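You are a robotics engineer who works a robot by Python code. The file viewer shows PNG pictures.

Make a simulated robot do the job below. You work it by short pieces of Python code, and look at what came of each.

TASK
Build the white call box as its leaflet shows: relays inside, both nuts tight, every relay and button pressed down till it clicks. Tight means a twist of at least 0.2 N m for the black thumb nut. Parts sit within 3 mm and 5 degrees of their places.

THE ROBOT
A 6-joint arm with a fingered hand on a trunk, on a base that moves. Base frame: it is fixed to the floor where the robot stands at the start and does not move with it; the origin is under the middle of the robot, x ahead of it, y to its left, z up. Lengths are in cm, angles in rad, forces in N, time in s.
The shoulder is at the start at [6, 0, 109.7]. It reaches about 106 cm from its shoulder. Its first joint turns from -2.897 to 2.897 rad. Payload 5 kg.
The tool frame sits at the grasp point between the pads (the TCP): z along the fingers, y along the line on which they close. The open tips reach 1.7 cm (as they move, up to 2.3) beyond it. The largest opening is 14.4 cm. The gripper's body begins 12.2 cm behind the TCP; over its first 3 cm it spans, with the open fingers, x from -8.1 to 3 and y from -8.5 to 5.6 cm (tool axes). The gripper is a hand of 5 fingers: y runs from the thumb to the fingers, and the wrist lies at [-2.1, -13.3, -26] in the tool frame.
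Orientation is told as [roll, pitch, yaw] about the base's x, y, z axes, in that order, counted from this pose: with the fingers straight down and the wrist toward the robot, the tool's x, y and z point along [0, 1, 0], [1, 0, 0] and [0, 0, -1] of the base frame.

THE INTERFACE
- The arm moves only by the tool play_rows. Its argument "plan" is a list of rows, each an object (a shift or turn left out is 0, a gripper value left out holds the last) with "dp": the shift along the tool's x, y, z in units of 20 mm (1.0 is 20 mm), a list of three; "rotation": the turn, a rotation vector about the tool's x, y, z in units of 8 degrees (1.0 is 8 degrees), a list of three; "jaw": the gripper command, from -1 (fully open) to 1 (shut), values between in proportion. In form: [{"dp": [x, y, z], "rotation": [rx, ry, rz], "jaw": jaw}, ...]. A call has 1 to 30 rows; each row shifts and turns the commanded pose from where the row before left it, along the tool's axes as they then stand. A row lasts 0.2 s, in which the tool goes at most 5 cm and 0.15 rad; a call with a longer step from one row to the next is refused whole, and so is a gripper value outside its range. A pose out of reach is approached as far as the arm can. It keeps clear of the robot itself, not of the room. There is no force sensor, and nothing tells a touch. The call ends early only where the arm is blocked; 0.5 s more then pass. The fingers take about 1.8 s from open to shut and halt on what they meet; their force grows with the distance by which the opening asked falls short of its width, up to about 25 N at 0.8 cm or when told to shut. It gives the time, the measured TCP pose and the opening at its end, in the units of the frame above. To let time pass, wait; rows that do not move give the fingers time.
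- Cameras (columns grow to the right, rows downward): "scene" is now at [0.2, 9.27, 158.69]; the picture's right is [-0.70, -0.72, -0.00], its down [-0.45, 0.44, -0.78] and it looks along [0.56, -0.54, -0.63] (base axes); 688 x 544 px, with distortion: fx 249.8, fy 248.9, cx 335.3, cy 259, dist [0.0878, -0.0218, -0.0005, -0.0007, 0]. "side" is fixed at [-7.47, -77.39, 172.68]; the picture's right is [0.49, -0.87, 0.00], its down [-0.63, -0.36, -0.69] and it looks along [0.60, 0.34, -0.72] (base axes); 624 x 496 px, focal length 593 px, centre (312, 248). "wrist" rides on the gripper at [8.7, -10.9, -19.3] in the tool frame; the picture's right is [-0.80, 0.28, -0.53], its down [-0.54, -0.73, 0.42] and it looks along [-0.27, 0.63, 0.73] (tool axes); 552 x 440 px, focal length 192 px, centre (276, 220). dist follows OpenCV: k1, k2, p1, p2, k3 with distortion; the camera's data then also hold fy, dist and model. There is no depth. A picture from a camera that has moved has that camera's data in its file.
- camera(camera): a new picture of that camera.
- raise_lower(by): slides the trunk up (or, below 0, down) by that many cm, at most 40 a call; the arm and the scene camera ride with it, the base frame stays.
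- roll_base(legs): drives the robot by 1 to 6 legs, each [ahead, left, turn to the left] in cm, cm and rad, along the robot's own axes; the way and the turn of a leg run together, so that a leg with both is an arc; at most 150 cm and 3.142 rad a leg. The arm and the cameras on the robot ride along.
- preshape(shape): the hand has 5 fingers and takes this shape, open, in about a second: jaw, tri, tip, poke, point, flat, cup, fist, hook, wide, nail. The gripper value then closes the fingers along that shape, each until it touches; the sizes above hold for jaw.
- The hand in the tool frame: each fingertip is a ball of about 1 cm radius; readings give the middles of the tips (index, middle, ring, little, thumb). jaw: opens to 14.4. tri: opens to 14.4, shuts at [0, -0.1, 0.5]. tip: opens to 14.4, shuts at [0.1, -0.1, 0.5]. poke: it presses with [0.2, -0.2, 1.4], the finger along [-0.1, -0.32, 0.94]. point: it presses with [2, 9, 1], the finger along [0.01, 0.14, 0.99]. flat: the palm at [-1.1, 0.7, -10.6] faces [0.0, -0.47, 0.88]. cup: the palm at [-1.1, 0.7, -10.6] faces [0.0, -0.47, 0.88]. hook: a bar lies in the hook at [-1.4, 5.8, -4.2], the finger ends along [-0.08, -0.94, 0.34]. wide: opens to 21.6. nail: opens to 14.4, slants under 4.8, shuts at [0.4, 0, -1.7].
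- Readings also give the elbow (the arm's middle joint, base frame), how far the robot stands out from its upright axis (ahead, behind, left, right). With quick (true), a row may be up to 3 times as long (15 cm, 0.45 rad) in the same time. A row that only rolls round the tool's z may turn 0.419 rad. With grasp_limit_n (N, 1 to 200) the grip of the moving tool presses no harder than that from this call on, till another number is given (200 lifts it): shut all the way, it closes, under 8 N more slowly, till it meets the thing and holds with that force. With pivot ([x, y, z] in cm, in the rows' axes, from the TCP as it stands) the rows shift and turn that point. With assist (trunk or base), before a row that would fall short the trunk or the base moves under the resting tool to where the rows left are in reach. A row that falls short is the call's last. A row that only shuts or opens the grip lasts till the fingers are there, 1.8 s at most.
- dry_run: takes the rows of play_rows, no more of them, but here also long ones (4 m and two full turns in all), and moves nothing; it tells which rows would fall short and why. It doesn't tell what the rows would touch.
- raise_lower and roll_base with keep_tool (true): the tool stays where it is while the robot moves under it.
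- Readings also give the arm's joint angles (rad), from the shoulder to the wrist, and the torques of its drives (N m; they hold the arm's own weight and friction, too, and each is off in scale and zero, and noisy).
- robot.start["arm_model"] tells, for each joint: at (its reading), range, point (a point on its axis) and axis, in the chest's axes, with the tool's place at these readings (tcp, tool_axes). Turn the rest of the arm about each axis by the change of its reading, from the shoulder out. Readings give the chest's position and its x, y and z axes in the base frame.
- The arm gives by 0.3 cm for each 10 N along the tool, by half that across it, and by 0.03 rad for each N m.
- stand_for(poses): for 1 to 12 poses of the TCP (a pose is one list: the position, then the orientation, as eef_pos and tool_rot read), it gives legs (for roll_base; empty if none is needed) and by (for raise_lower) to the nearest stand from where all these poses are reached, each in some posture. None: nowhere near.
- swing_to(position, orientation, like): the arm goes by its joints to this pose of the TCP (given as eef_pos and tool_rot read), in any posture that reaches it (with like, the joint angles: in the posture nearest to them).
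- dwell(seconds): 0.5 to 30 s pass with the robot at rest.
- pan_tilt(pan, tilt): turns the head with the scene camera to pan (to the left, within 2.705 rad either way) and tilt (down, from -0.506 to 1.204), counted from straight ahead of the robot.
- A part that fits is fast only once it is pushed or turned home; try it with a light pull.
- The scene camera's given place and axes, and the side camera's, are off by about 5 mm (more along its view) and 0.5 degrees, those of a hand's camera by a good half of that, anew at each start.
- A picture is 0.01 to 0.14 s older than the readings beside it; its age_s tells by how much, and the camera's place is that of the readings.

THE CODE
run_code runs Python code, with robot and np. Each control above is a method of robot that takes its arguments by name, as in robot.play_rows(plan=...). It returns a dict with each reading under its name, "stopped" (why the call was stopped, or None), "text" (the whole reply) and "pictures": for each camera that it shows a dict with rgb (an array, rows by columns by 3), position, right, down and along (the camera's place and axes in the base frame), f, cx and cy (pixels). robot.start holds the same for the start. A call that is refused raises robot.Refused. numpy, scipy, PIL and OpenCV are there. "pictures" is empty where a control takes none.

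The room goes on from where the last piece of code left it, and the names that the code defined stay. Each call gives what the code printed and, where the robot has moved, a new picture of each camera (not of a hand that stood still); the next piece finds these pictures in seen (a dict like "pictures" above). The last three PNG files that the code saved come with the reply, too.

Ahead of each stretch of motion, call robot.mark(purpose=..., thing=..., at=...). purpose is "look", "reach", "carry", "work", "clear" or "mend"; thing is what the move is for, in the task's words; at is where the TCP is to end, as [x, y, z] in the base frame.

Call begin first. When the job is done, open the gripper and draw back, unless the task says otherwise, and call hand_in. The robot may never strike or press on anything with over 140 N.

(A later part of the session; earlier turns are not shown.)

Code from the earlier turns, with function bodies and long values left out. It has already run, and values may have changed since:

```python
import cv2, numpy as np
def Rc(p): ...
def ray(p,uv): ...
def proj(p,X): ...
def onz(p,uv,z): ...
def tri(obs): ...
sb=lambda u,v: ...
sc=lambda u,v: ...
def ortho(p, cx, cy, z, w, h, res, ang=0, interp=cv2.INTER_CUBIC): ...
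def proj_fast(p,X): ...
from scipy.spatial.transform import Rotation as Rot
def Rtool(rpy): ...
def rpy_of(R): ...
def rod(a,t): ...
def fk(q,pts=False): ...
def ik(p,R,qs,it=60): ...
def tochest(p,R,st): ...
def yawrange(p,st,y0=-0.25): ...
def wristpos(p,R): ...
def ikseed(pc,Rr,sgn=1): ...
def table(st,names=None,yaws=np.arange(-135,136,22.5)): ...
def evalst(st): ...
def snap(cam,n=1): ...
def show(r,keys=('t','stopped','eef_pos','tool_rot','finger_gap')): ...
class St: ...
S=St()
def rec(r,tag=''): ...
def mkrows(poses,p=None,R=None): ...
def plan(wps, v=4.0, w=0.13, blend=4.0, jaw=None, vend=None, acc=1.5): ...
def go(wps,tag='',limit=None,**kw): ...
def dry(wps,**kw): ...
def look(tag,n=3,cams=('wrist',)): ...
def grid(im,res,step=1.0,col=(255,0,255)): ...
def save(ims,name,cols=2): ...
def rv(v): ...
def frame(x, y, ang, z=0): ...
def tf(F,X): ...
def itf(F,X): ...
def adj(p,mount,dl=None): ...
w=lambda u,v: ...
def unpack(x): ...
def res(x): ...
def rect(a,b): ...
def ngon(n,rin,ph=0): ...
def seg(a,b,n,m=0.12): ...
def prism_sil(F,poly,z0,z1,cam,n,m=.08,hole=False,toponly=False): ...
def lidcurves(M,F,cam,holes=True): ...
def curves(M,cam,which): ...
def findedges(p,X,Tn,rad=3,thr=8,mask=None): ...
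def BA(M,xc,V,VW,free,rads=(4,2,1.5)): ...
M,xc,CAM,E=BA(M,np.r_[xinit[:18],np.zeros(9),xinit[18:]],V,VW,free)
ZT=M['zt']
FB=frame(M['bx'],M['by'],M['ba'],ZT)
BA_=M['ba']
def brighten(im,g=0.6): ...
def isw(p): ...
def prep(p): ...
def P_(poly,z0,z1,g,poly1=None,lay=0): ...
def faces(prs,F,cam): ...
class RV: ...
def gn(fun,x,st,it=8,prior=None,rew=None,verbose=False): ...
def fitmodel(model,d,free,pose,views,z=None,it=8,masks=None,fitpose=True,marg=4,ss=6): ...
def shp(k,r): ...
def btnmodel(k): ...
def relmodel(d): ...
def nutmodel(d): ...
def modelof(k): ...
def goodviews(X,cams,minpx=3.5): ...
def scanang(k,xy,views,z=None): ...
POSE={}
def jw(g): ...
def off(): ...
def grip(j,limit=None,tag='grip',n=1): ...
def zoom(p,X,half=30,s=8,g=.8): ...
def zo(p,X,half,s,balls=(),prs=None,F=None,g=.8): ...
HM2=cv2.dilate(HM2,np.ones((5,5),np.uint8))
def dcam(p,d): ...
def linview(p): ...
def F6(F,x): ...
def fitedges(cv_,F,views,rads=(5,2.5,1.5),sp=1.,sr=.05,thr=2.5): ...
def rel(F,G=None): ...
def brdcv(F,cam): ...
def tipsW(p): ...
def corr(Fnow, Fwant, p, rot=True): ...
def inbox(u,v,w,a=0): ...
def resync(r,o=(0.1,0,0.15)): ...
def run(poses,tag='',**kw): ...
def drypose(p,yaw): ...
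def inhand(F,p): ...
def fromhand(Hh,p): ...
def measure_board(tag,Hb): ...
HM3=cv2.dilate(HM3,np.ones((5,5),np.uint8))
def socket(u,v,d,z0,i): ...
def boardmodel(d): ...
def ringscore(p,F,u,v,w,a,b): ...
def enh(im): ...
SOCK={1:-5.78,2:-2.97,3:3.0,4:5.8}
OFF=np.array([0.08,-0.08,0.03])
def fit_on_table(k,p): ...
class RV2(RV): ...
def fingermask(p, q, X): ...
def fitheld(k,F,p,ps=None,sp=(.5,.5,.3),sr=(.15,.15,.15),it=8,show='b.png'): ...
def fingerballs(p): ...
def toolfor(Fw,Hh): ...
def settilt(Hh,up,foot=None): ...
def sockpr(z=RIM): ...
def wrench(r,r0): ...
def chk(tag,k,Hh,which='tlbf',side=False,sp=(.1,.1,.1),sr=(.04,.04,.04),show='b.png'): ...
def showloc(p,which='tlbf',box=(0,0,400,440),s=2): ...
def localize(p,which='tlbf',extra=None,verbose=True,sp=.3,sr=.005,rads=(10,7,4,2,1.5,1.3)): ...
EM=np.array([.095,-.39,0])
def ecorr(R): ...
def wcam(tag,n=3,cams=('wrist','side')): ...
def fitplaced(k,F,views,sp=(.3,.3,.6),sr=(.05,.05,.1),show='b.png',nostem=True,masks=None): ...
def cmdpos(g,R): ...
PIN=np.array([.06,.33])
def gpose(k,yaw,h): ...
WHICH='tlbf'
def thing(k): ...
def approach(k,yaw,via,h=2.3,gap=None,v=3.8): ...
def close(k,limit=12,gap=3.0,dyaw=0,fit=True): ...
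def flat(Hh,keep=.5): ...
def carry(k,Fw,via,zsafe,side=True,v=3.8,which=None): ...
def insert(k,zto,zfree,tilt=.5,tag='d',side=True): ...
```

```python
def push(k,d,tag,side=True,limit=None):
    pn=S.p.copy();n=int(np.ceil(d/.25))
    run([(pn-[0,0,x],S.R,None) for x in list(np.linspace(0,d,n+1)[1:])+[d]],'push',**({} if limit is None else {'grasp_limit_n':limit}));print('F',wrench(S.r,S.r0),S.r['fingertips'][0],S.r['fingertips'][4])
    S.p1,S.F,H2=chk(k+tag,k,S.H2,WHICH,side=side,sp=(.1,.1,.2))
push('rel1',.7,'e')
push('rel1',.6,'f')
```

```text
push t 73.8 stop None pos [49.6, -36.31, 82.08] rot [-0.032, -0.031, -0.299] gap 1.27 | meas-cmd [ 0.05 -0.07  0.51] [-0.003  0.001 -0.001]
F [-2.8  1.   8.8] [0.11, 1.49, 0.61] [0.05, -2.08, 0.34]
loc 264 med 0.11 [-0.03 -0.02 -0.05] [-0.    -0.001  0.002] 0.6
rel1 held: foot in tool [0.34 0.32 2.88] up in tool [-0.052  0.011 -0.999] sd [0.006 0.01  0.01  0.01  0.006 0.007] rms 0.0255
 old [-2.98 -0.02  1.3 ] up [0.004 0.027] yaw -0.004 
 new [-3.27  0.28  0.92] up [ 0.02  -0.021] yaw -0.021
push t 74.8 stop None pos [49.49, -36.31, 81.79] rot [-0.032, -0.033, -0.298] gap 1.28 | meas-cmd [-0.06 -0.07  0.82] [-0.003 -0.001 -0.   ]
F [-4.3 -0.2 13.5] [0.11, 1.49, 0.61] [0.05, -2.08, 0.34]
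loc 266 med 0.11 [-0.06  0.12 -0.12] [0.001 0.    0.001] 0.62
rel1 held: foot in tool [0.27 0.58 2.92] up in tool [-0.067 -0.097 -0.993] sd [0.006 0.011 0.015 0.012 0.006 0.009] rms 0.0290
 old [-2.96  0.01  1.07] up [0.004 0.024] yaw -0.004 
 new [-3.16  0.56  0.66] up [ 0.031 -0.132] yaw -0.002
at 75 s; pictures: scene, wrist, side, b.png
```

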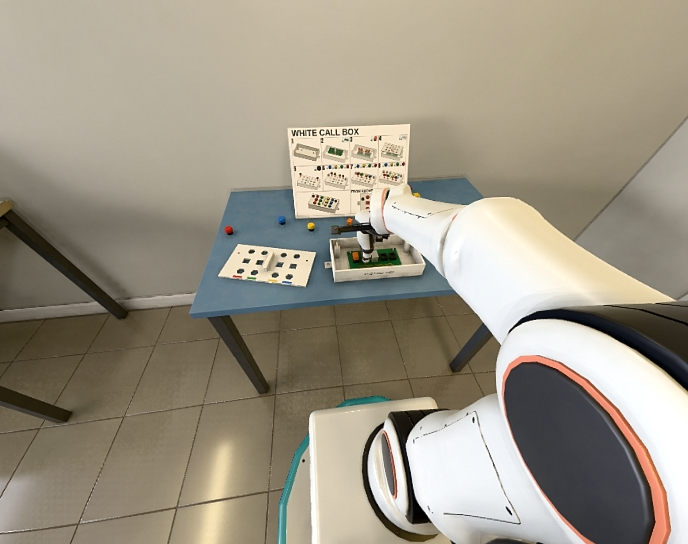

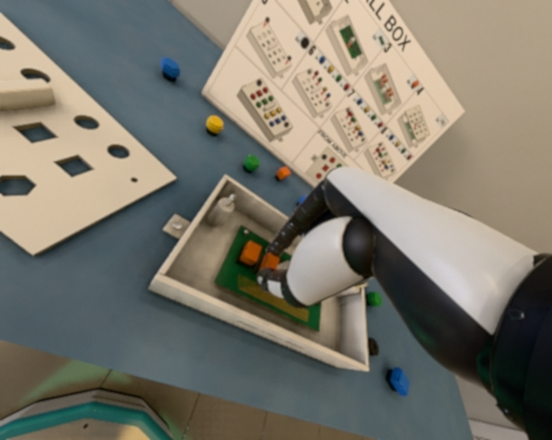

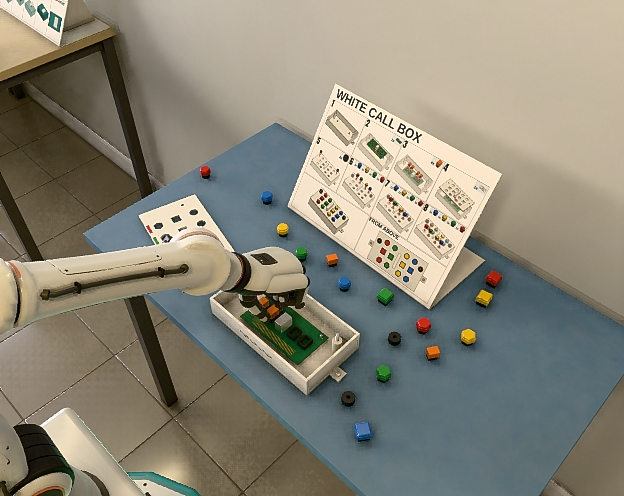

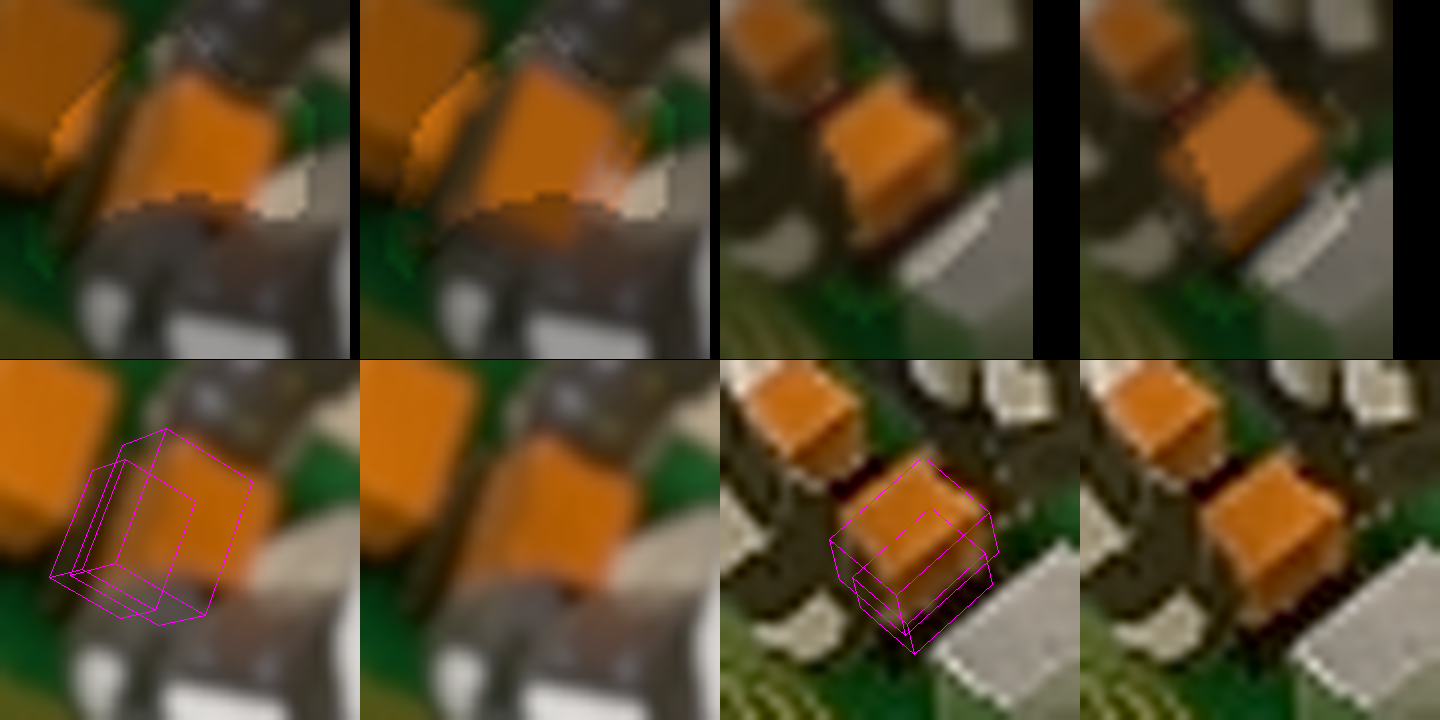

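```python
def fitheld(k,F,p,ps=None,sp=(.5,.5,.3),sr=(.15,.15,.15),it=8,show='b.png'):
    mo,d=modelof(k);pr=mo(d);hc=1.0 if k[:3]=='nut' else 1.6
    def Fx(x): R=F[0]@rv(x[3:]);return (R,tf(F,[0,0,hc])[0]+F[0]@x[:3]-R@[0,0,hc])
    X=tf(F,[0,0,hc])[0];vs=[p]+([ps] if ps is not None else [])
    rs=[RV2(q,pr,F,marg=4 if isw(q) else 2,mask=fingermask(p,q,X)|q.get('xmask',0)) for q in vs];rs=[r for r in rs if r.ok];x=np.zeros(6)
    for r in rs: r.setbg(pr,F,4 if sp[0]>.2 else 2)
    if sp[0]<=.2:
        for r in rs: r.rew(pr,F,.15)
    fun=lambda x:np.concatenate([r.res(pr,Fx(x)) for r in rs]+[x/np.r_[sp,sr]*.15])
    st=[.04]*3+[.025]*3
    x,sd,rms=gn(fun,x,st,4)
    for j in range(2):
        for r in rs: r.setbg(pr,Fx(x),2);r.rew(pr,Fx(x),.06)
        x,sd,rms=gn(fun,x,st,4)
    Fn=Fx(x);Hh=inhand(Fn,p) if 'tcp' in p else inhand(Fn,{'tcp':p['meas']})
    print(k,'held: foot in tool',Hh[1].round(2),'up in tool',Hh[0][:,2].round(3),'rms %.4f'%rms,'views',len(rs))
    if show:
        ims=[r.pic(pr,Fn,size=359) for r in rs]+[np.hstack([zo(q,X,20 if isw(q) else 15,9 if isw(q) else 12,(),pr,Fn),zoom(q,X,20 if isw(q) else 15,9 if isw(q) else 12)]) for q in vs]
        save(ims,show)
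    return Fn,Hh
for t in 'ef':
    p=CAM['rel1'+t];F,_=fitheld('rel1',fromhand(S.H2,p),p,CAM['rel1'+t+'_s'],sp=(.1,.1,.2),sr=(.04,)*3,show=None);print(itf(FB,F[1]))
push('rel1',.5,'g')
```

```text
rel1 held: foot in tool [-0.    0.06  2.48] up in tool [-0.008  0.044 -0.999] rms 0.0183 views 2
[[-2.948 -0.009  1.321]]
rel1 held: foot in tool [-0.01  0.03  2.42] up in tool [-0.018  0.063 -0.998] rms 0.0174 views 2
[[-2.916 -0.014  1.143]]
push t 75.5 stop None pos [49.51, -36.34, 81.71] rot [-0.033, -0.037, -0.301] gap 1.33 | meas-cmd [-0.04 -0.1   1.24] [-0.005 -0.004 -0.003]
F [-4.6  0.3 19.7] [0.11, 1.49, 0.61] [0.05, -2.08, 0.34]
loc 266 med 0.11 [ 0.07 -0.06 -0.1 ] [ 0.001 -0.004  0.001] 0.63
rel1 held: foot in tool [-0.02  0.06  2.36] up in tool [-0.018  0.05  -0.999] rms 0.0178 views 2
 old [-2.96  0.03  0.98] up [0.004 0.02 ] yaw -0.004 
 new [-2.92  0.03  1.12] up [-0.012  0.012] yaw 0.003
at 76 s; pictures: scene, wrist, side, b.png
```

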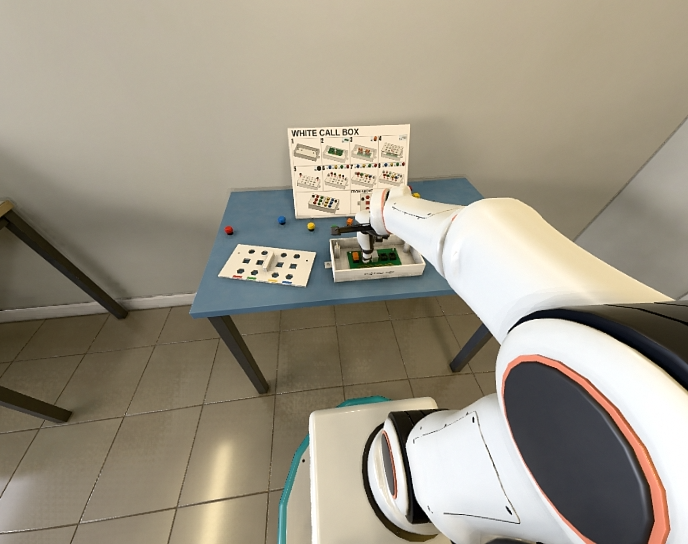

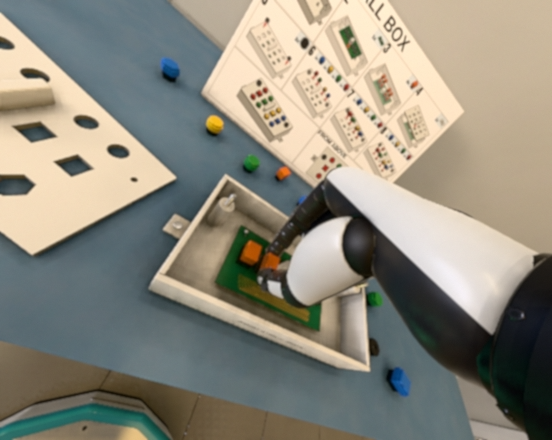

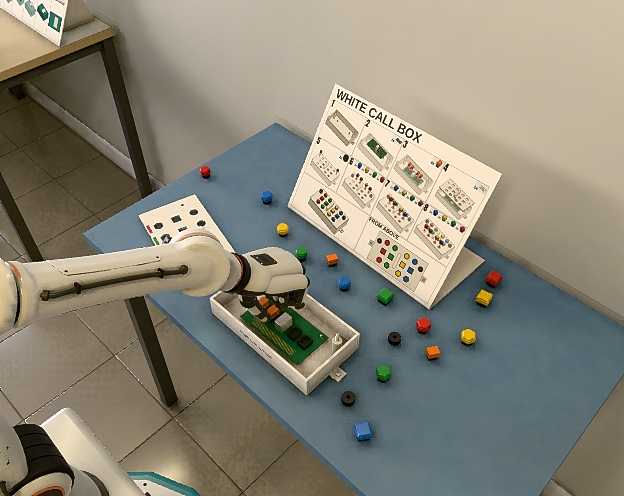

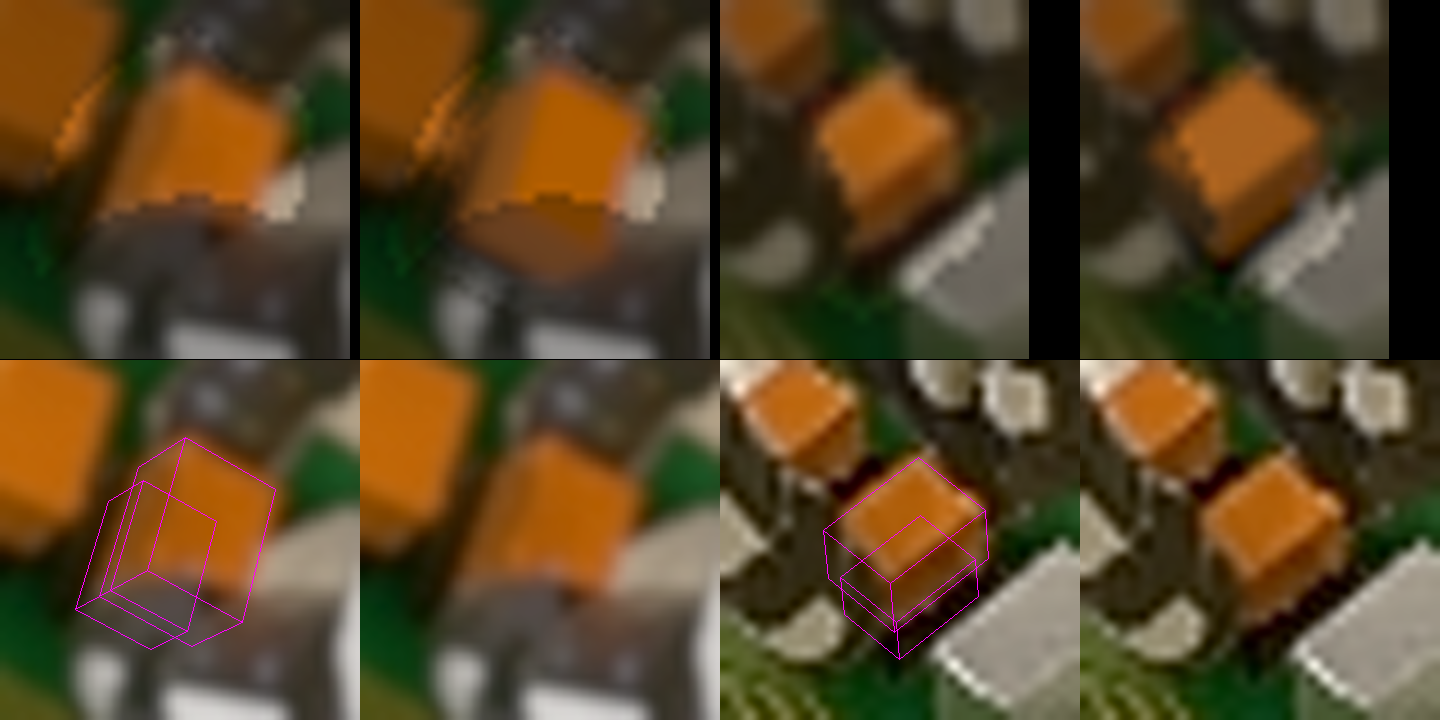

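```python
def release(k,gap,unload,rise=0):
    robot.mark(purpose='clear',thing=thing(k),at=list(map(float,S.p+[0,0,unload+rise])));pn=S.p.copy()
    return run([(pn+[0,0,unload*.55],S.R,None),(pn+[0,0,unload],S.R,None),(pn+[0,0,unload],S.R,jw(gap))],'open')
release('rel1',3.0,1.0);print(S.r['fingertips'][0],S.r['fingertips'][4])
def tipvirt(i): return np.array(S.r['fingertips'][i])-EM
Rg=Rtool([0,0,BA_]);th=tipvirt(4);top=tf(FB,[SOCK[1],0,3.35])[0];g=top+[0,0,1.0]-Rg@th;c=cmdpos(g,Rg);print(c,S.p)
robot.mark(purpose='work',thing='orange relay',at=list(map(float,g)))
go([(S.p+[0,0,2.4],None),(c+[0,0,1.2],Rg),(c+[0,0,.6],Rg)],v=1.5,blend=1,tag='over');S.r0=S.r
p=wcam('pk0');p['mask']=HM3;p=localize(p);print(itf(FB,p['tcp'][0]+p['tcp'][1]@tipvirt(4)))
save([zoom(p,top,36,10),zoom(CAM['pk0_s'],top,24,15)],'a.png')
```

```text
open t 77.4 stop None pos [49.53, -36.29, 81.58] rot [-0.031, -0.029, -0.3] gap 3.22 | meas-cmd [-0.02 -0.05  0.11] [-0.001  0.003 -0.002]
[-0.01, 2.66, 0.66] [-0.02, -2.59, 0.44]
[ 52.509 -34.022  82.985] [ 49.549 -36.236  81.474]
over t 79.1 stop None pos [52.44, -34.09, 83.8] rot [0.001, 0.001, -0.265] gap 3.22 | meas-cmd [-0.07 -0.07  0.21] [ 0.001  0.001 -0.007]
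loc 295 med 0.10 [-0.02 -0.09  0.01] [-0.    -0.001  0.   ] 0.64
[[-5.794 -0.066  5.013]]
at 79 s; pictures: scene, wrist, side, a.png
```

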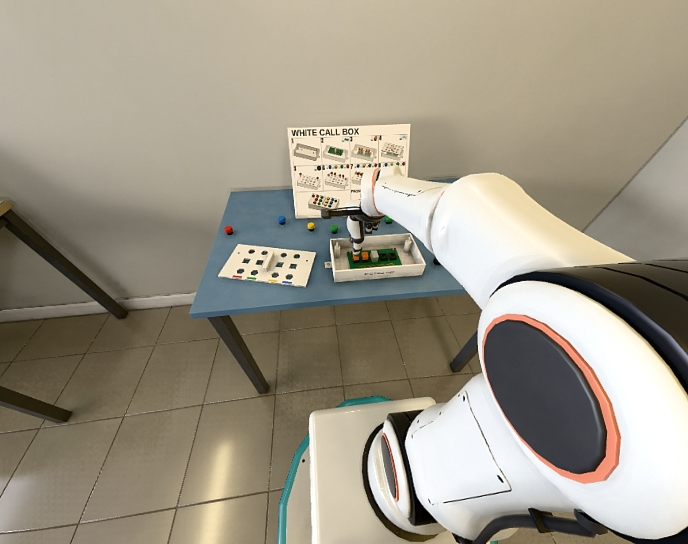

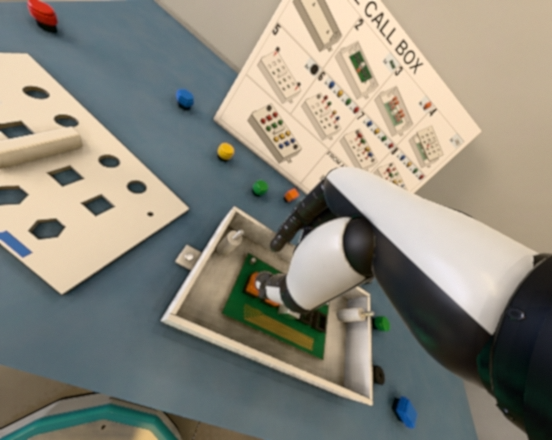

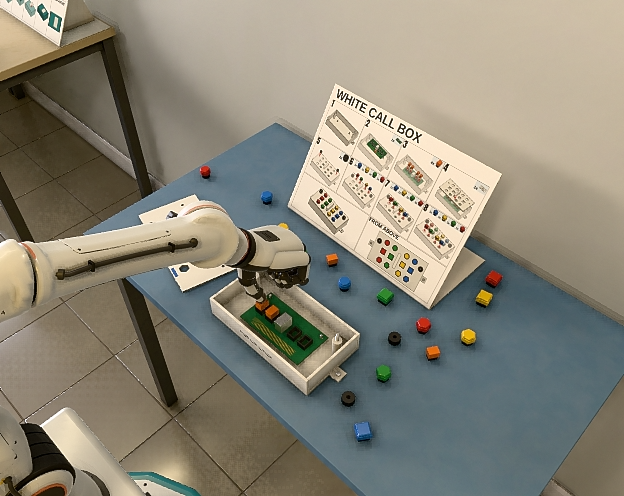

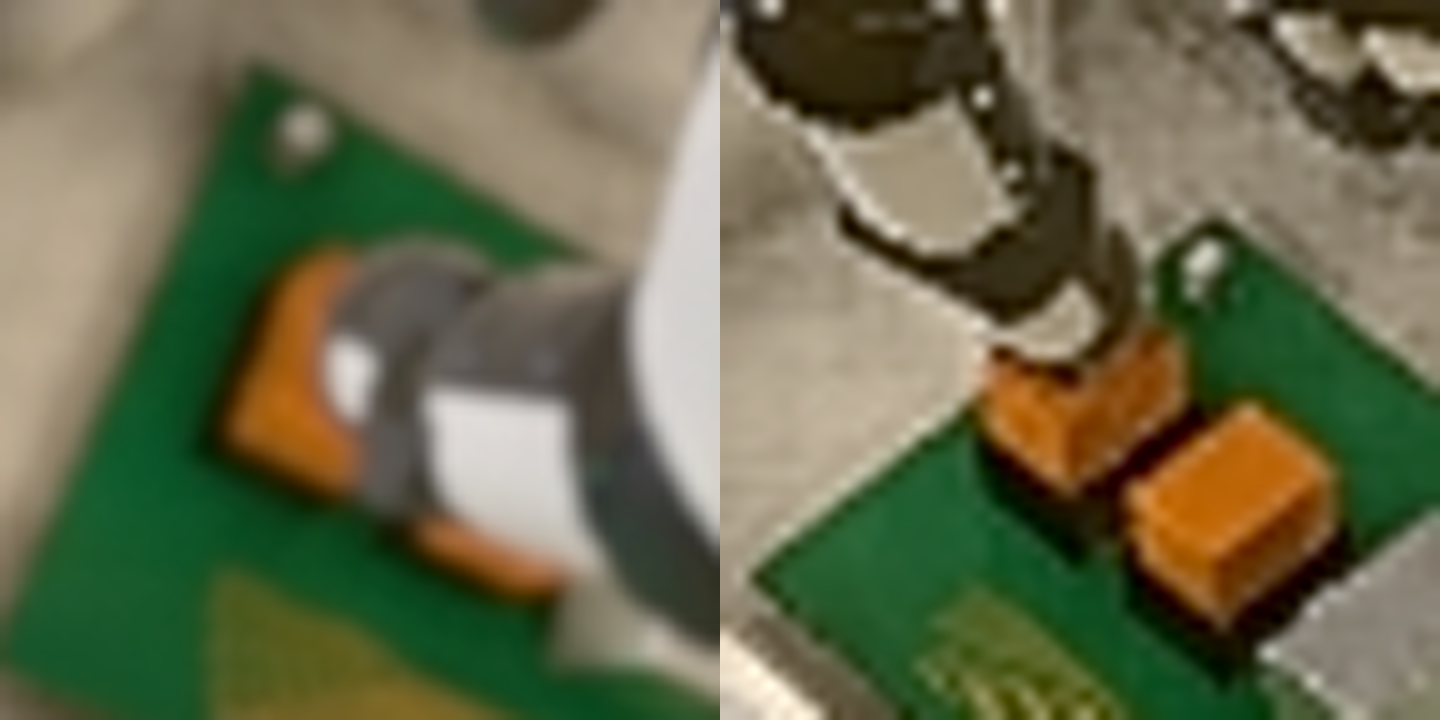

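```python
pn=S.p.copy()
run([(pn-[0,0,x],S.R,None) for x in(.35,.7,1.0,1.3,1.65,1.65)],'press');print('F',wrench(S.r,S.r0),S.r['fingertips'][0],S.r['fingertips'][4])
p=wcam('pk1');p['mask']=HM3;p=localize(p);print(itf(FB,p['tcp'][0]+p['tcp'][1]@tipvirt(4)))
robot.mark(purpose='reach',thing='orange relay',at=[60,-37,87])
go([(S.p+[0,0,4.5],None),((60,-37,87),-0.5)],v=3,w=.145,tag='up',jaw=jw(4.0),blend=2)
p=wcam('pk2',4);p['mask']=HM3;p=localize(p);CAM['pk2']=p
F1=fitplaced('rel2',inbox(SOCK[1],0,1.15),[p,CAM['pk2_s']],sp=(.1,.1,.3),sr=(.02,.02,.05));F2=fitplaced('rel1',inbox(SOCK[2],0,1.15),[p,CAM['pk2_s']],sp=(.1,.1,.3),sr=(.02,.02,.05),show='c.png')
X=tf(FB,[-4,0,2.5])[0];save([zoom(p,X,36,10,.6),zoom(CAM['pk2_s'],X,20,18,.6)],'a.png')
```

```text
press t 80.4 stop None pos [52.47, -34.13, 83.57] rot [0.005, 0.009, -0.263] gap 3.11 | meas-cmd [-0.04 -0.11  1.63] [ 0.007  0.007 -0.005]
F [-7.   3.3 23.8] [-0.01, 2.66, 0.66] [-0.02, -2.59, 0.44]
loc 293 med 0.11 [ 0.08 -0.02  0.01] [ 0.001 -0.002  0.   ] 0.63
[[-5.849 -0.07   4.806]]
up t 82.3 stop None pos [60.0, -37.06, 86.98] rot [0.004, 0.0, -0.499] gap 3.91 | meas-cmd [ 0.   -0.06 -0.02] [ 0.004 -0.002  0.001]
loc 185 med 0.12 [ 0.04 -0.11 -0.06] [ 0.001 -0.001  0.001] 0.64
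rel2 placed [-5.74 -0.    1.15] up [-0.032 -0.017] yaw 0.012 sd [0.004 0.003 0.007] n 2
rel1 placed [-3.3  -0.01  0.95] up [ 0.098 -0.007] yaw -0.024 sd [0.005 0.003 0.007] n 2
at 82 s; pictures: scene, wrist, side, b.png, c.png, a.png
```

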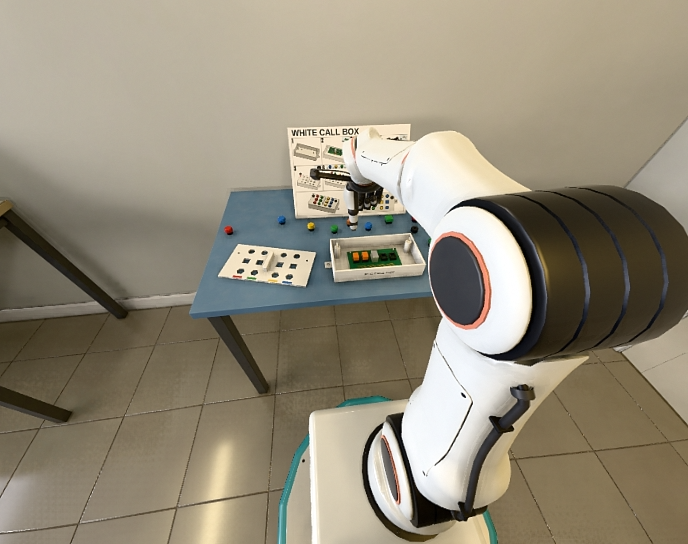

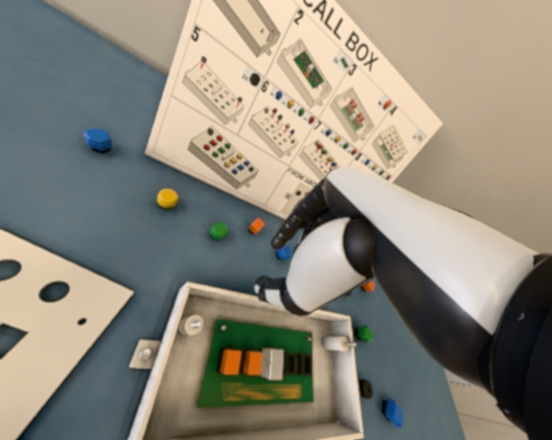

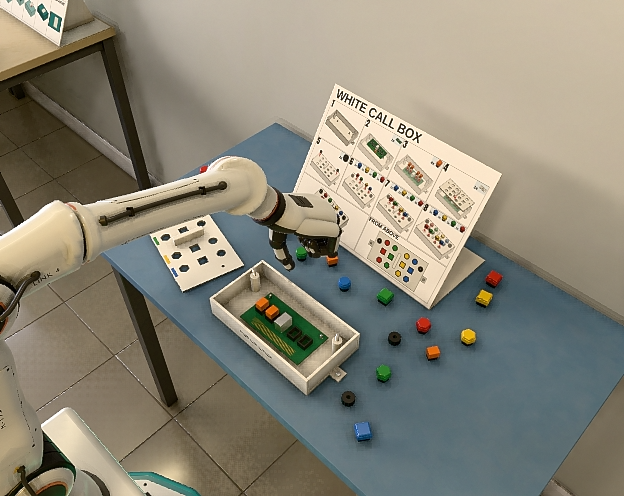

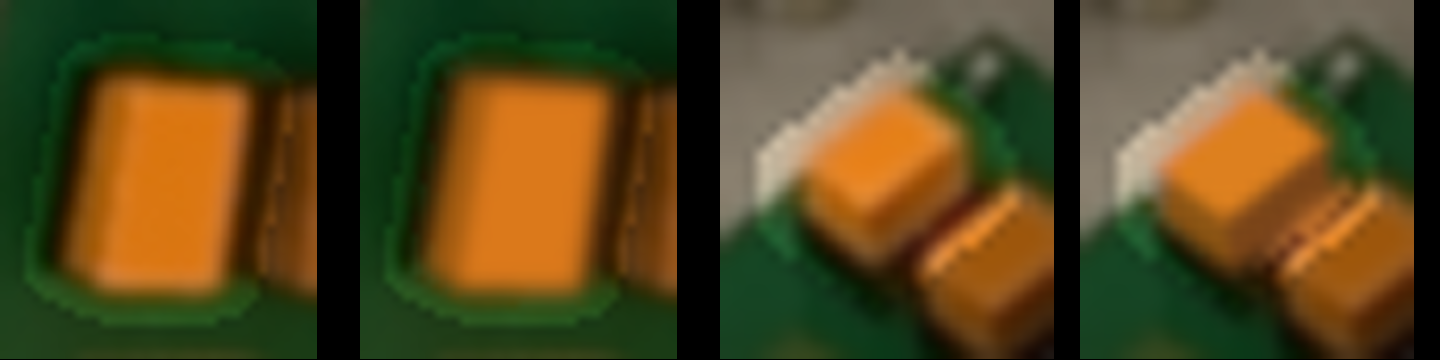

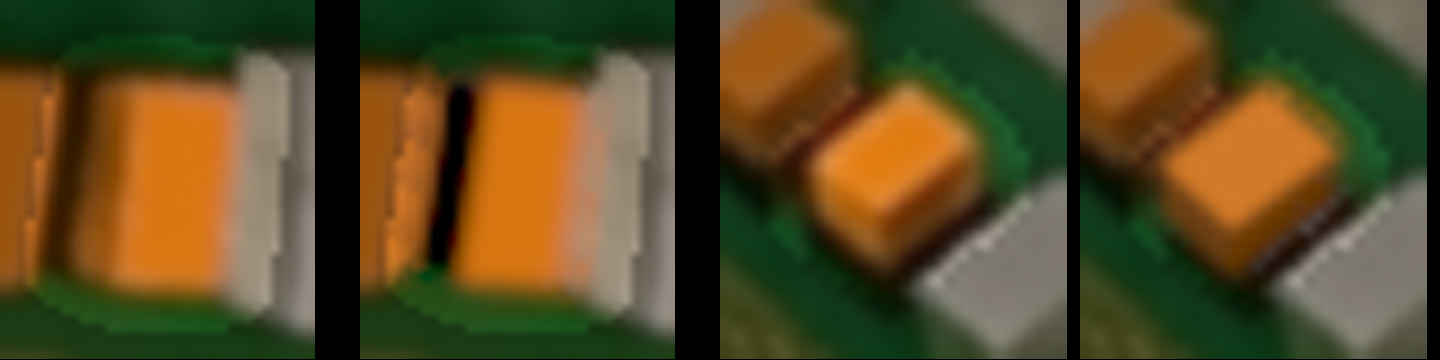

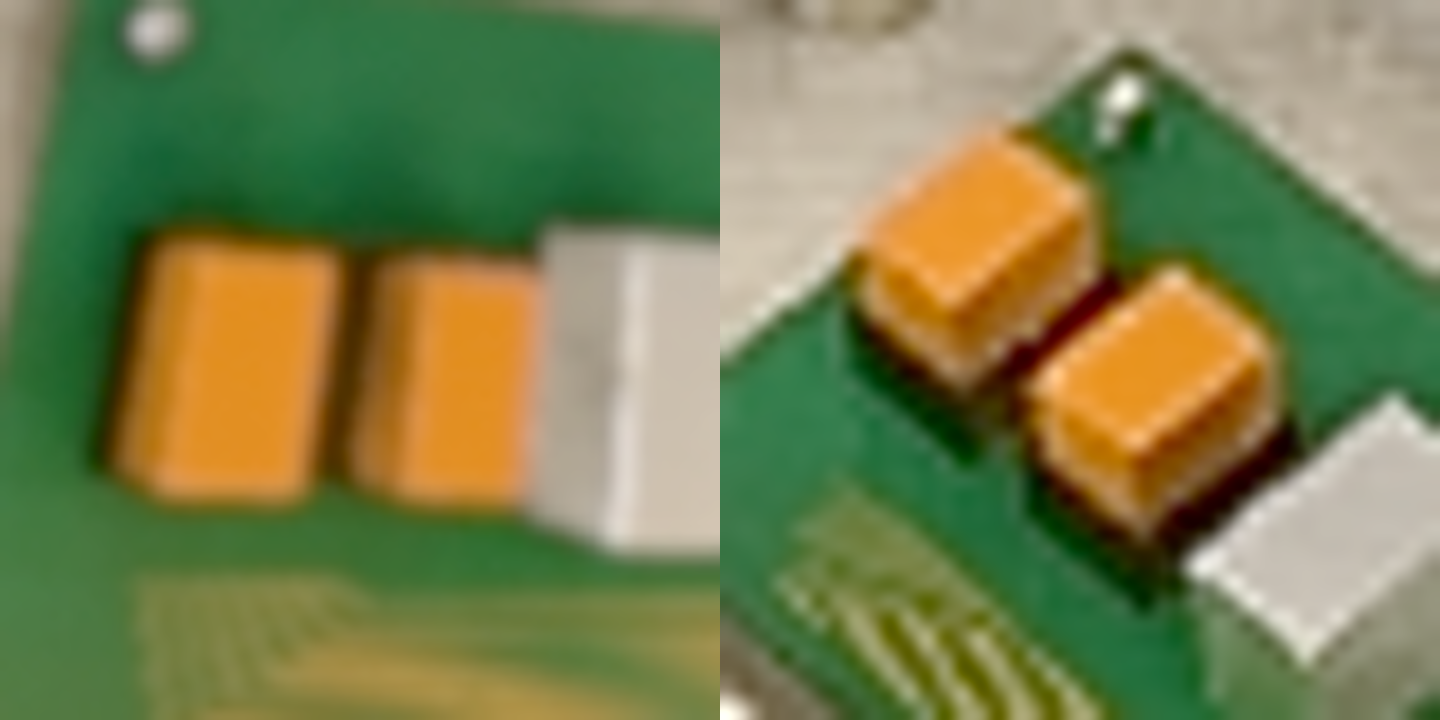

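```python
EMZ=np.array([.095,-.39,-.42]);PIN=np.array([0.0,.25]);OFF=np.array([0.02,-0.1,0.03])
L=approach('rel3',POSE['rel3'][2],[],h=2.45,gap=4.0,v=3)
if abs(L[0])<.35 and abs(L[1]-.25)<.45 and not S.bad:
    close('rel3',limit=18,gap=3.2)
    carry('rel3',inbox(SOCK[3],0,2.8),[],87.0,v=3.2)
```

```text
to rel3 t 84.1 stop None pos [68.21, -39.41, 80.81] rot [-0.003, 0.0, -0.771] gap 3.91 | meas-cmd [-0.08 -0.16  0.16] [-0.002  0.002 -0.002]
loc 99 med 0.11 [-0.04 -0.07  0.  ] [-0.002 -0.006 -0.002] 0.73
rel3 pose [ 68.66  -39.227  -0.764] was [ 68.647 -39.338  -0.769] in tool [-0.02  0.22  2.46] dyaw 0.005 tool yaw -0.774
close t 86.2 stop None pos [68.19, -39.38, 80.77] rot [-0.003, 0.0, -0.771] gap 1.9 | meas-cmd [-0.07 -0.14  0.13] [-0.002  0.002 -0.002]
[0.09, 1.71, 0.45] [0.02, -1.89, 0.31]
loc 82 med 0.08 [-0.07 -0.11  0.1 ] [ 0.    -0.003 -0.   ] 0.55
rel3 held: foot in tool [-0.05  0.27  2.51] up in tool [-0.03  -0.003 -1.   ] rms 0.0121 views 1
 foot z 0.01
carry t 89.0 stop None pos [47.94, -41.93, 83.59] rot [-0.016, 0.003, -0.307] gap 1.9 | meas-cmd [ 0.   -0.03  0.08] [-0.001  0.002 -0.001]
[0.09, 1.71, 0.45] [0.02, -1.89, 0.31]
loc 224 med 0.10 [-0.05 -0.07 -0.13] [ 0.    -0.002 -0.   ] 0.61
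rel3 held: foot in tool [-0.04  0.26  2.5 ] up in tool [-0.034  0.003 -0.999] rms 0.0160 views 2
 old [ 2.91 -0.03  2.9 ] up [ 0.015 -0.002] yaw 0.000 
 new [ 2.9  -0.03  2.91] up [0.019 0.004] yaw 0.001
 error (u,v) [-0.1  -0.03]
at 89 s; pictures: scene, wrist, side, a.png, b.png
```

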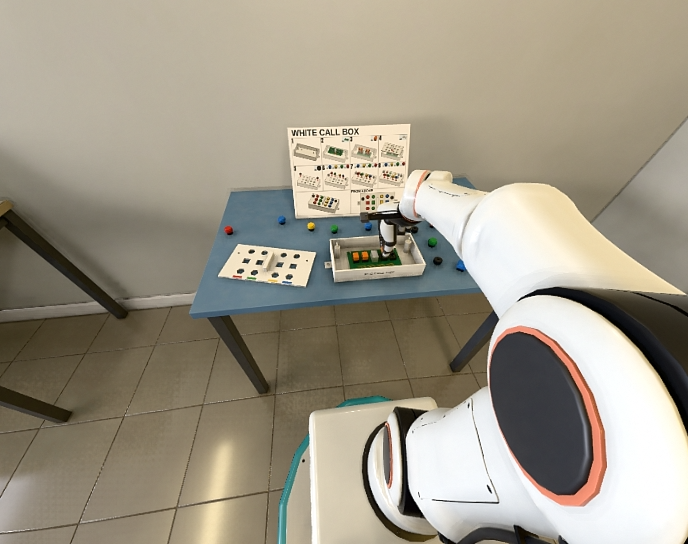

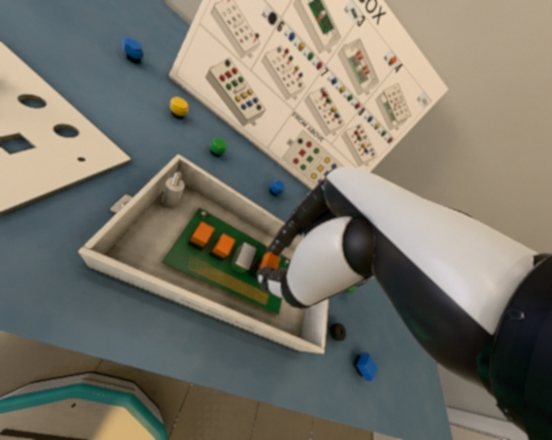

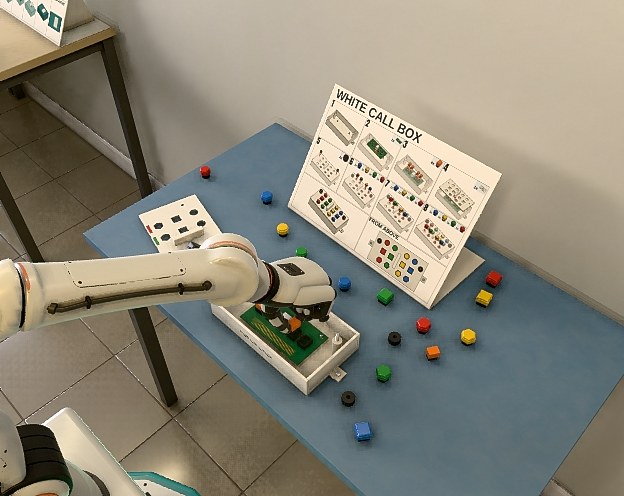

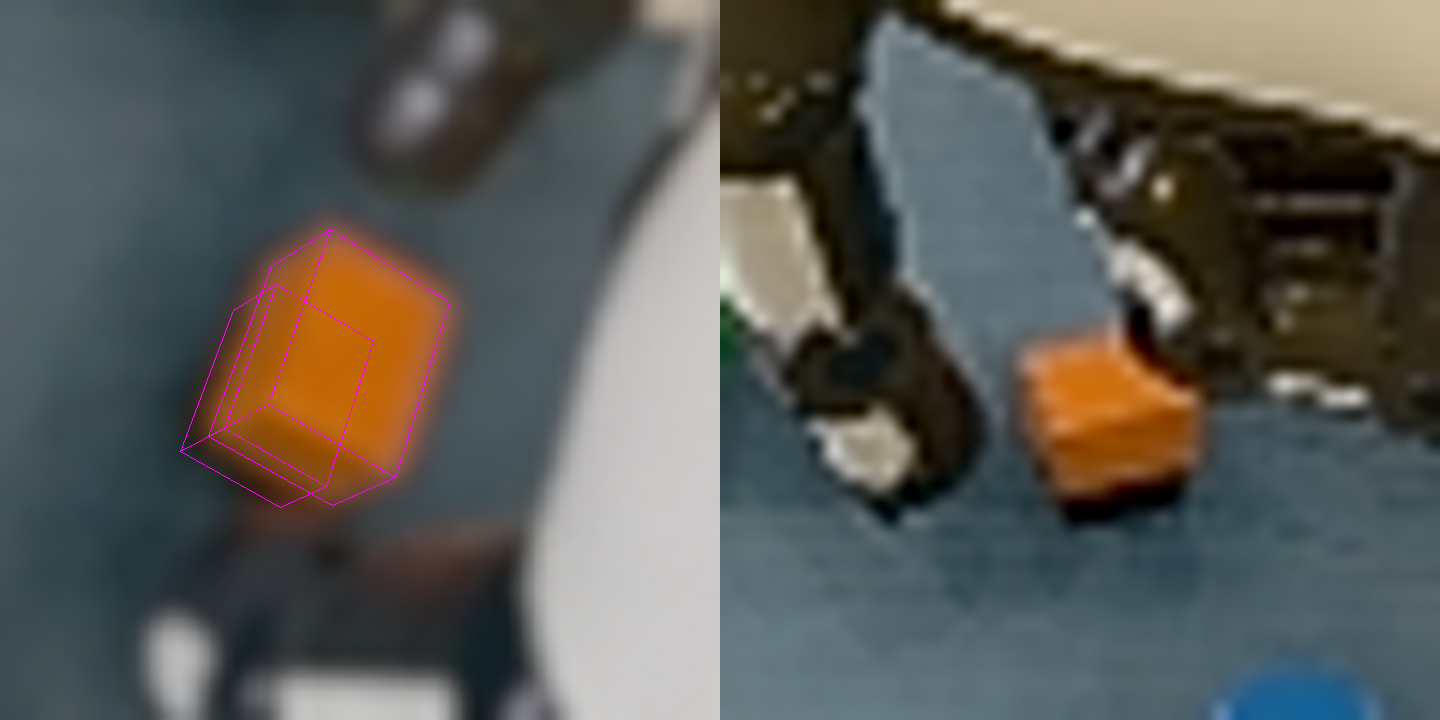

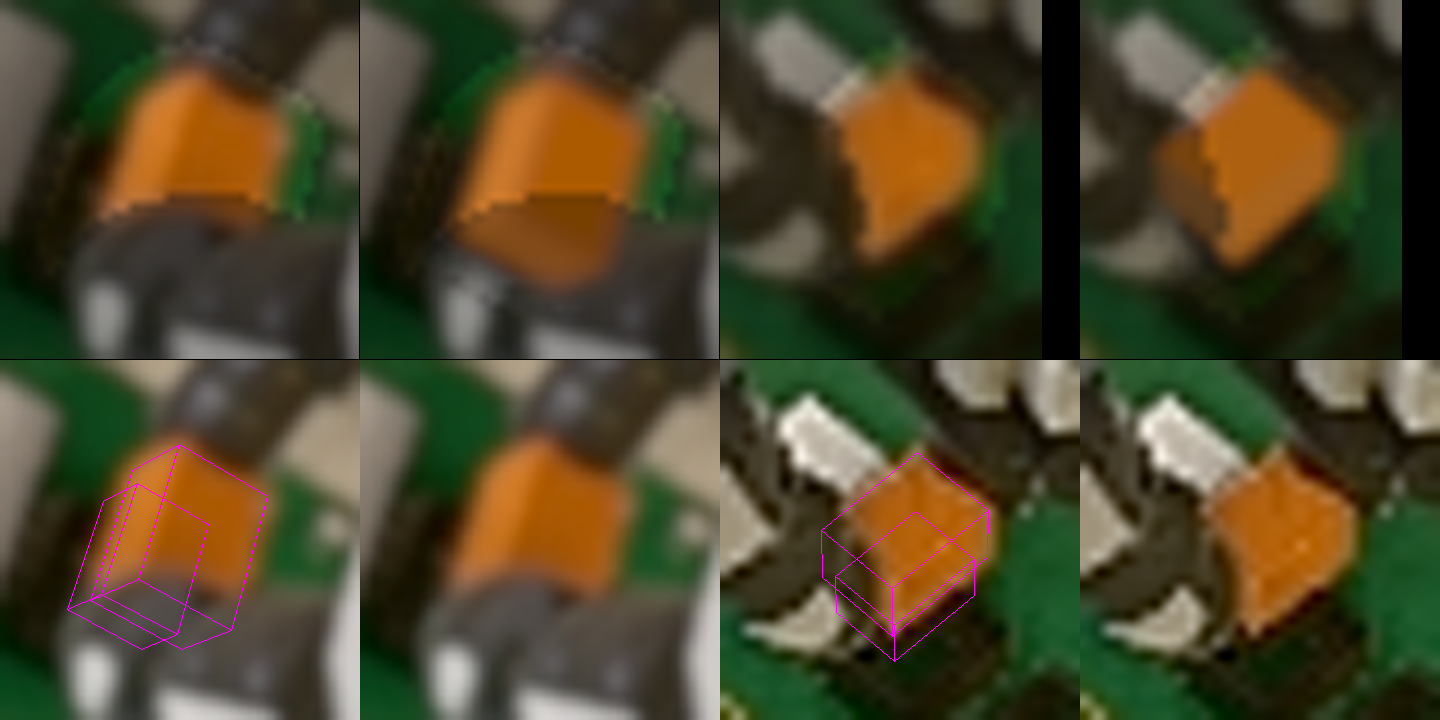

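```python
S.Fw=inbox(2.97,0,2.8)
insert('rel3',1.65,2.4)
if itf(FB,S.F[1])[0][2]<2.0: push('rel3',1.8,'e',limit=22)
```

```text
insert t 90.2 stop None pos [47.88, -42.06, 82.51] rot [-0.026, -0.002, -0.306] gap 1.9 | meas-cmd [-0.07 -0.11  0.26] [-0.002 -0.001  0.001]
F [0.3 0.2 1.6] [0.09, 1.71, 0.45]
loc 223 med 0.10 [ 0.11  0.04 -0.15] [ 0.    -0.001  0.001] 0.64
rel3 held: foot in tool [-0.09  0.21  2.45] up in tool [-0.017  0.025 -1.   ] rms 0.0152 views 2
 old [ 2.98 -0.    1.81] up [ 0.008 -0.002] yaw 0.002 
 new [ 3.02 -0.05  1.87] up [-0.008  0.021] yaw 0.013
push t 92.1 stop None pos [47.89, -41.92, 81.72] rot [-0.027, -0.009, -0.303] gap 1.95 | meas-cmd [-0.06  0.03  1.27] [-0.005 -0.007  0.004]
F [-6.9 -0.1 19.1] [0.09, 1.56, 0.42] [0.09, -2.07, 0.33]
loc 219 med 0.11 [-0.05 -0.16 -0.04] [-0.001 -0.003 -0.   ] 0.62
rel3 held: foot in tool [-0.03  0.19  2.33] up in tool [-0.049  0.009 -0.999] rms 0.0175 views 2
 old [3.04 0.11 0.97] up [ 0.006 -0.01 ] yaw 0.001 
 new [3.01 0.03 1.14] up [ 0.022 -0.004] yaw 0.029
at 92 s; pictures: scene, wrist, side, b.png
```

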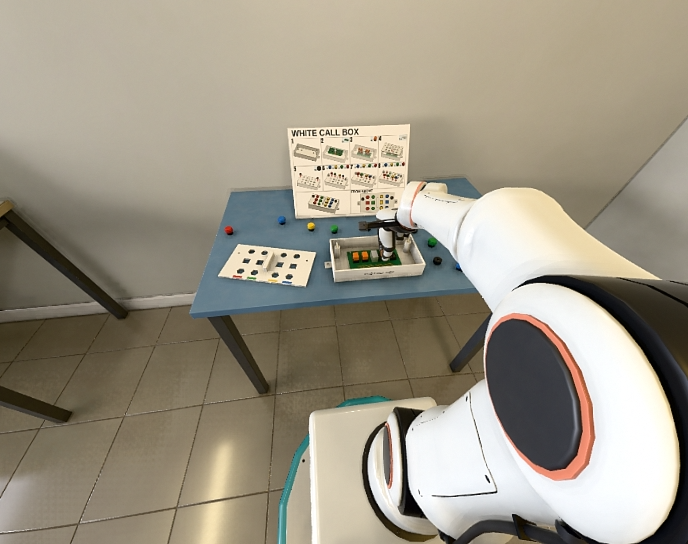

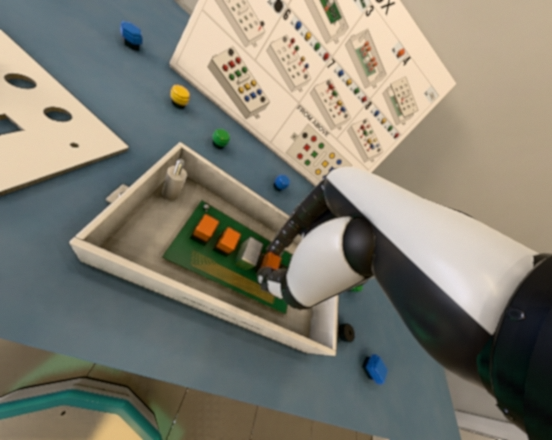

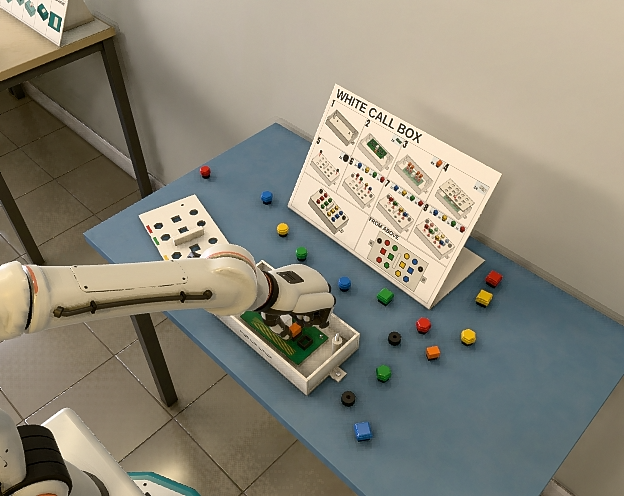

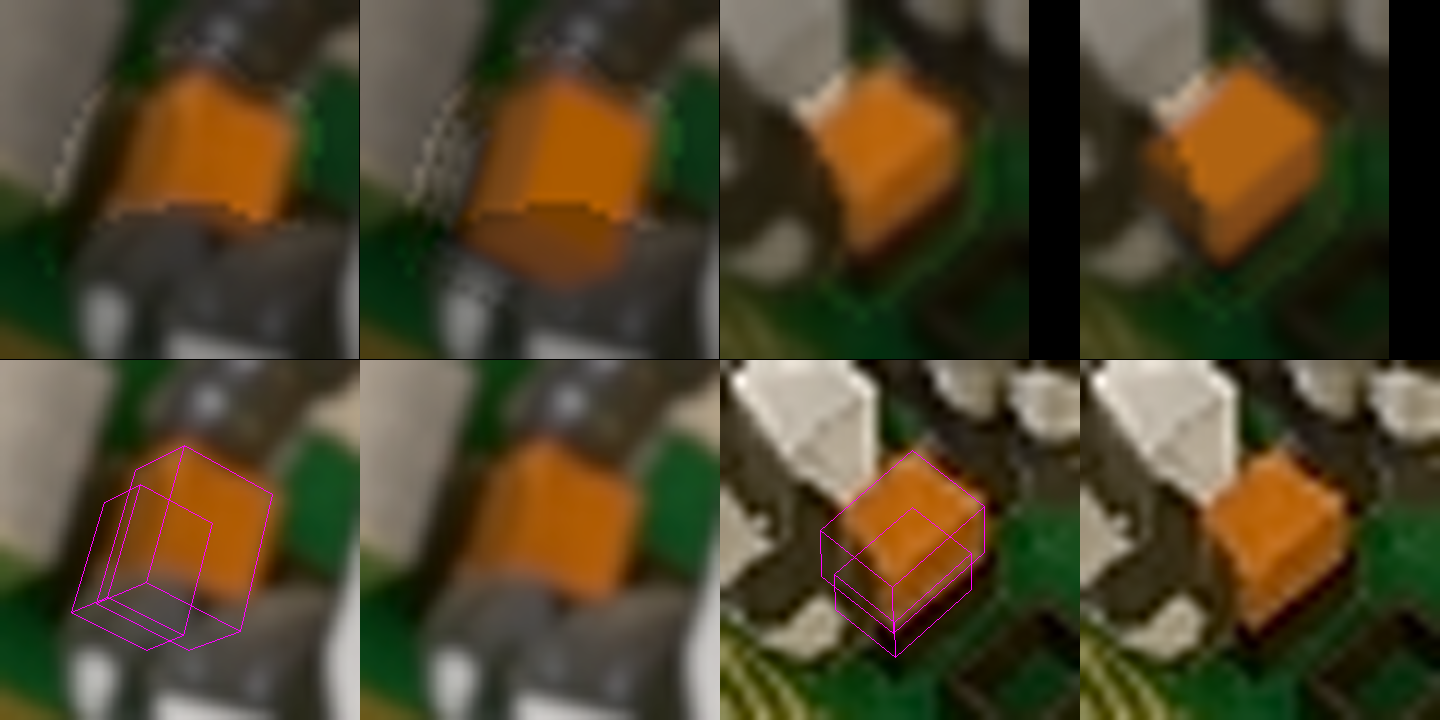

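```python
release('rel3',3.2,1.0)
L=approach('rel4',POSE['rel4'][2],[(np.r_[S.p[:2],87.3],None),((52,-55,87.5),-0.65)],h=2.45,gap=4.0)
if abs(L[0])<.35 and abs(L[1]-.25)<.45 and not S.bad:
    close('rel4',limit=18,gap=3.2)
    carry('rel4',inbox(5.81,0,2.8),[((52.5,-58,87.8),-0.6)],87.8,v=3.5)
```

```text
open t 94.0 stop None pos [47.96, -41.94, 81.48] rot [-0.027, -0.002, -0.305] gap 3.35 | meas-cmd [0.01 0.01 0.03] [-0.003 -0.     0.002]
to rel4 t 97.3 stop None pos [56.88, -66.57, 80.86] rot [0.004, 0.0, -0.837] gap 3.89 | meas-cmd [ 0.02 -0.1   0.21] [ 0.003 -0.003 -0.003]
loc 55 med 0.14 [ 0.06 -0.07 -0.04] [ 0.003 -0.     0.003] 0.64
rel4 pose [ 57.309 -66.53   -0.831] was [ 57.224 -66.556  -0.834] in tool [-0.11  0.22  2.55] dyaw 0.003 tool yaw -0.834
close t 99.4 stop None pos [56.88, -66.56, 80.75] rot [0.004, 0.0, -0.837] gap 1.82 | meas-cmd [ 0.12 -0.04  0.21] [ 0.003 -0.003 -0.003]
[0.1, 1.76, 0.54] [0.01, -1.73, 0.42]
loc 53 med 0.12 [0.11 0.04 0.01] [ 0.005 -0.004  0.004] 0.62
rel4 held: foot in tool [-0.05  0.39  2.49] up in tool [-0.008 -0.025 -1.   ] rms 0.0131 views 1
 foot z 0.0
carry t 102.4 stop None pos [47.17, -44.69, 83.72] rot [-0.005, 0.011, -0.31] gap 1.83 | meas-cmd [ 0.04 -0.08  0.24] [-0.001 -0.001 -0.003]
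[0.1, 1.76, 0.54] [0.01, -1.73, 0.42]
loc 207 med 0.09 [ 0.01  0.08 -0.19] [ 0.     0.    -0.001] 0.63
rel4 held: foot in tool [-0.04  0.41  2.51] up in tool [-0.026 -0.014 -1.   ] rms 0.0162 views 2
 old [ 5.63 -0.07  2.93] up [ 0.002 -0.014] yaw -0.001 
 new [ 5.62 -0.05  2.9 ] up [ 0.02  -0.004] yaw -0.004
 error (u,v) [-0.19 -0.05]
at 102 s; pictures: scene, wrist, side, a.png, b.png
```

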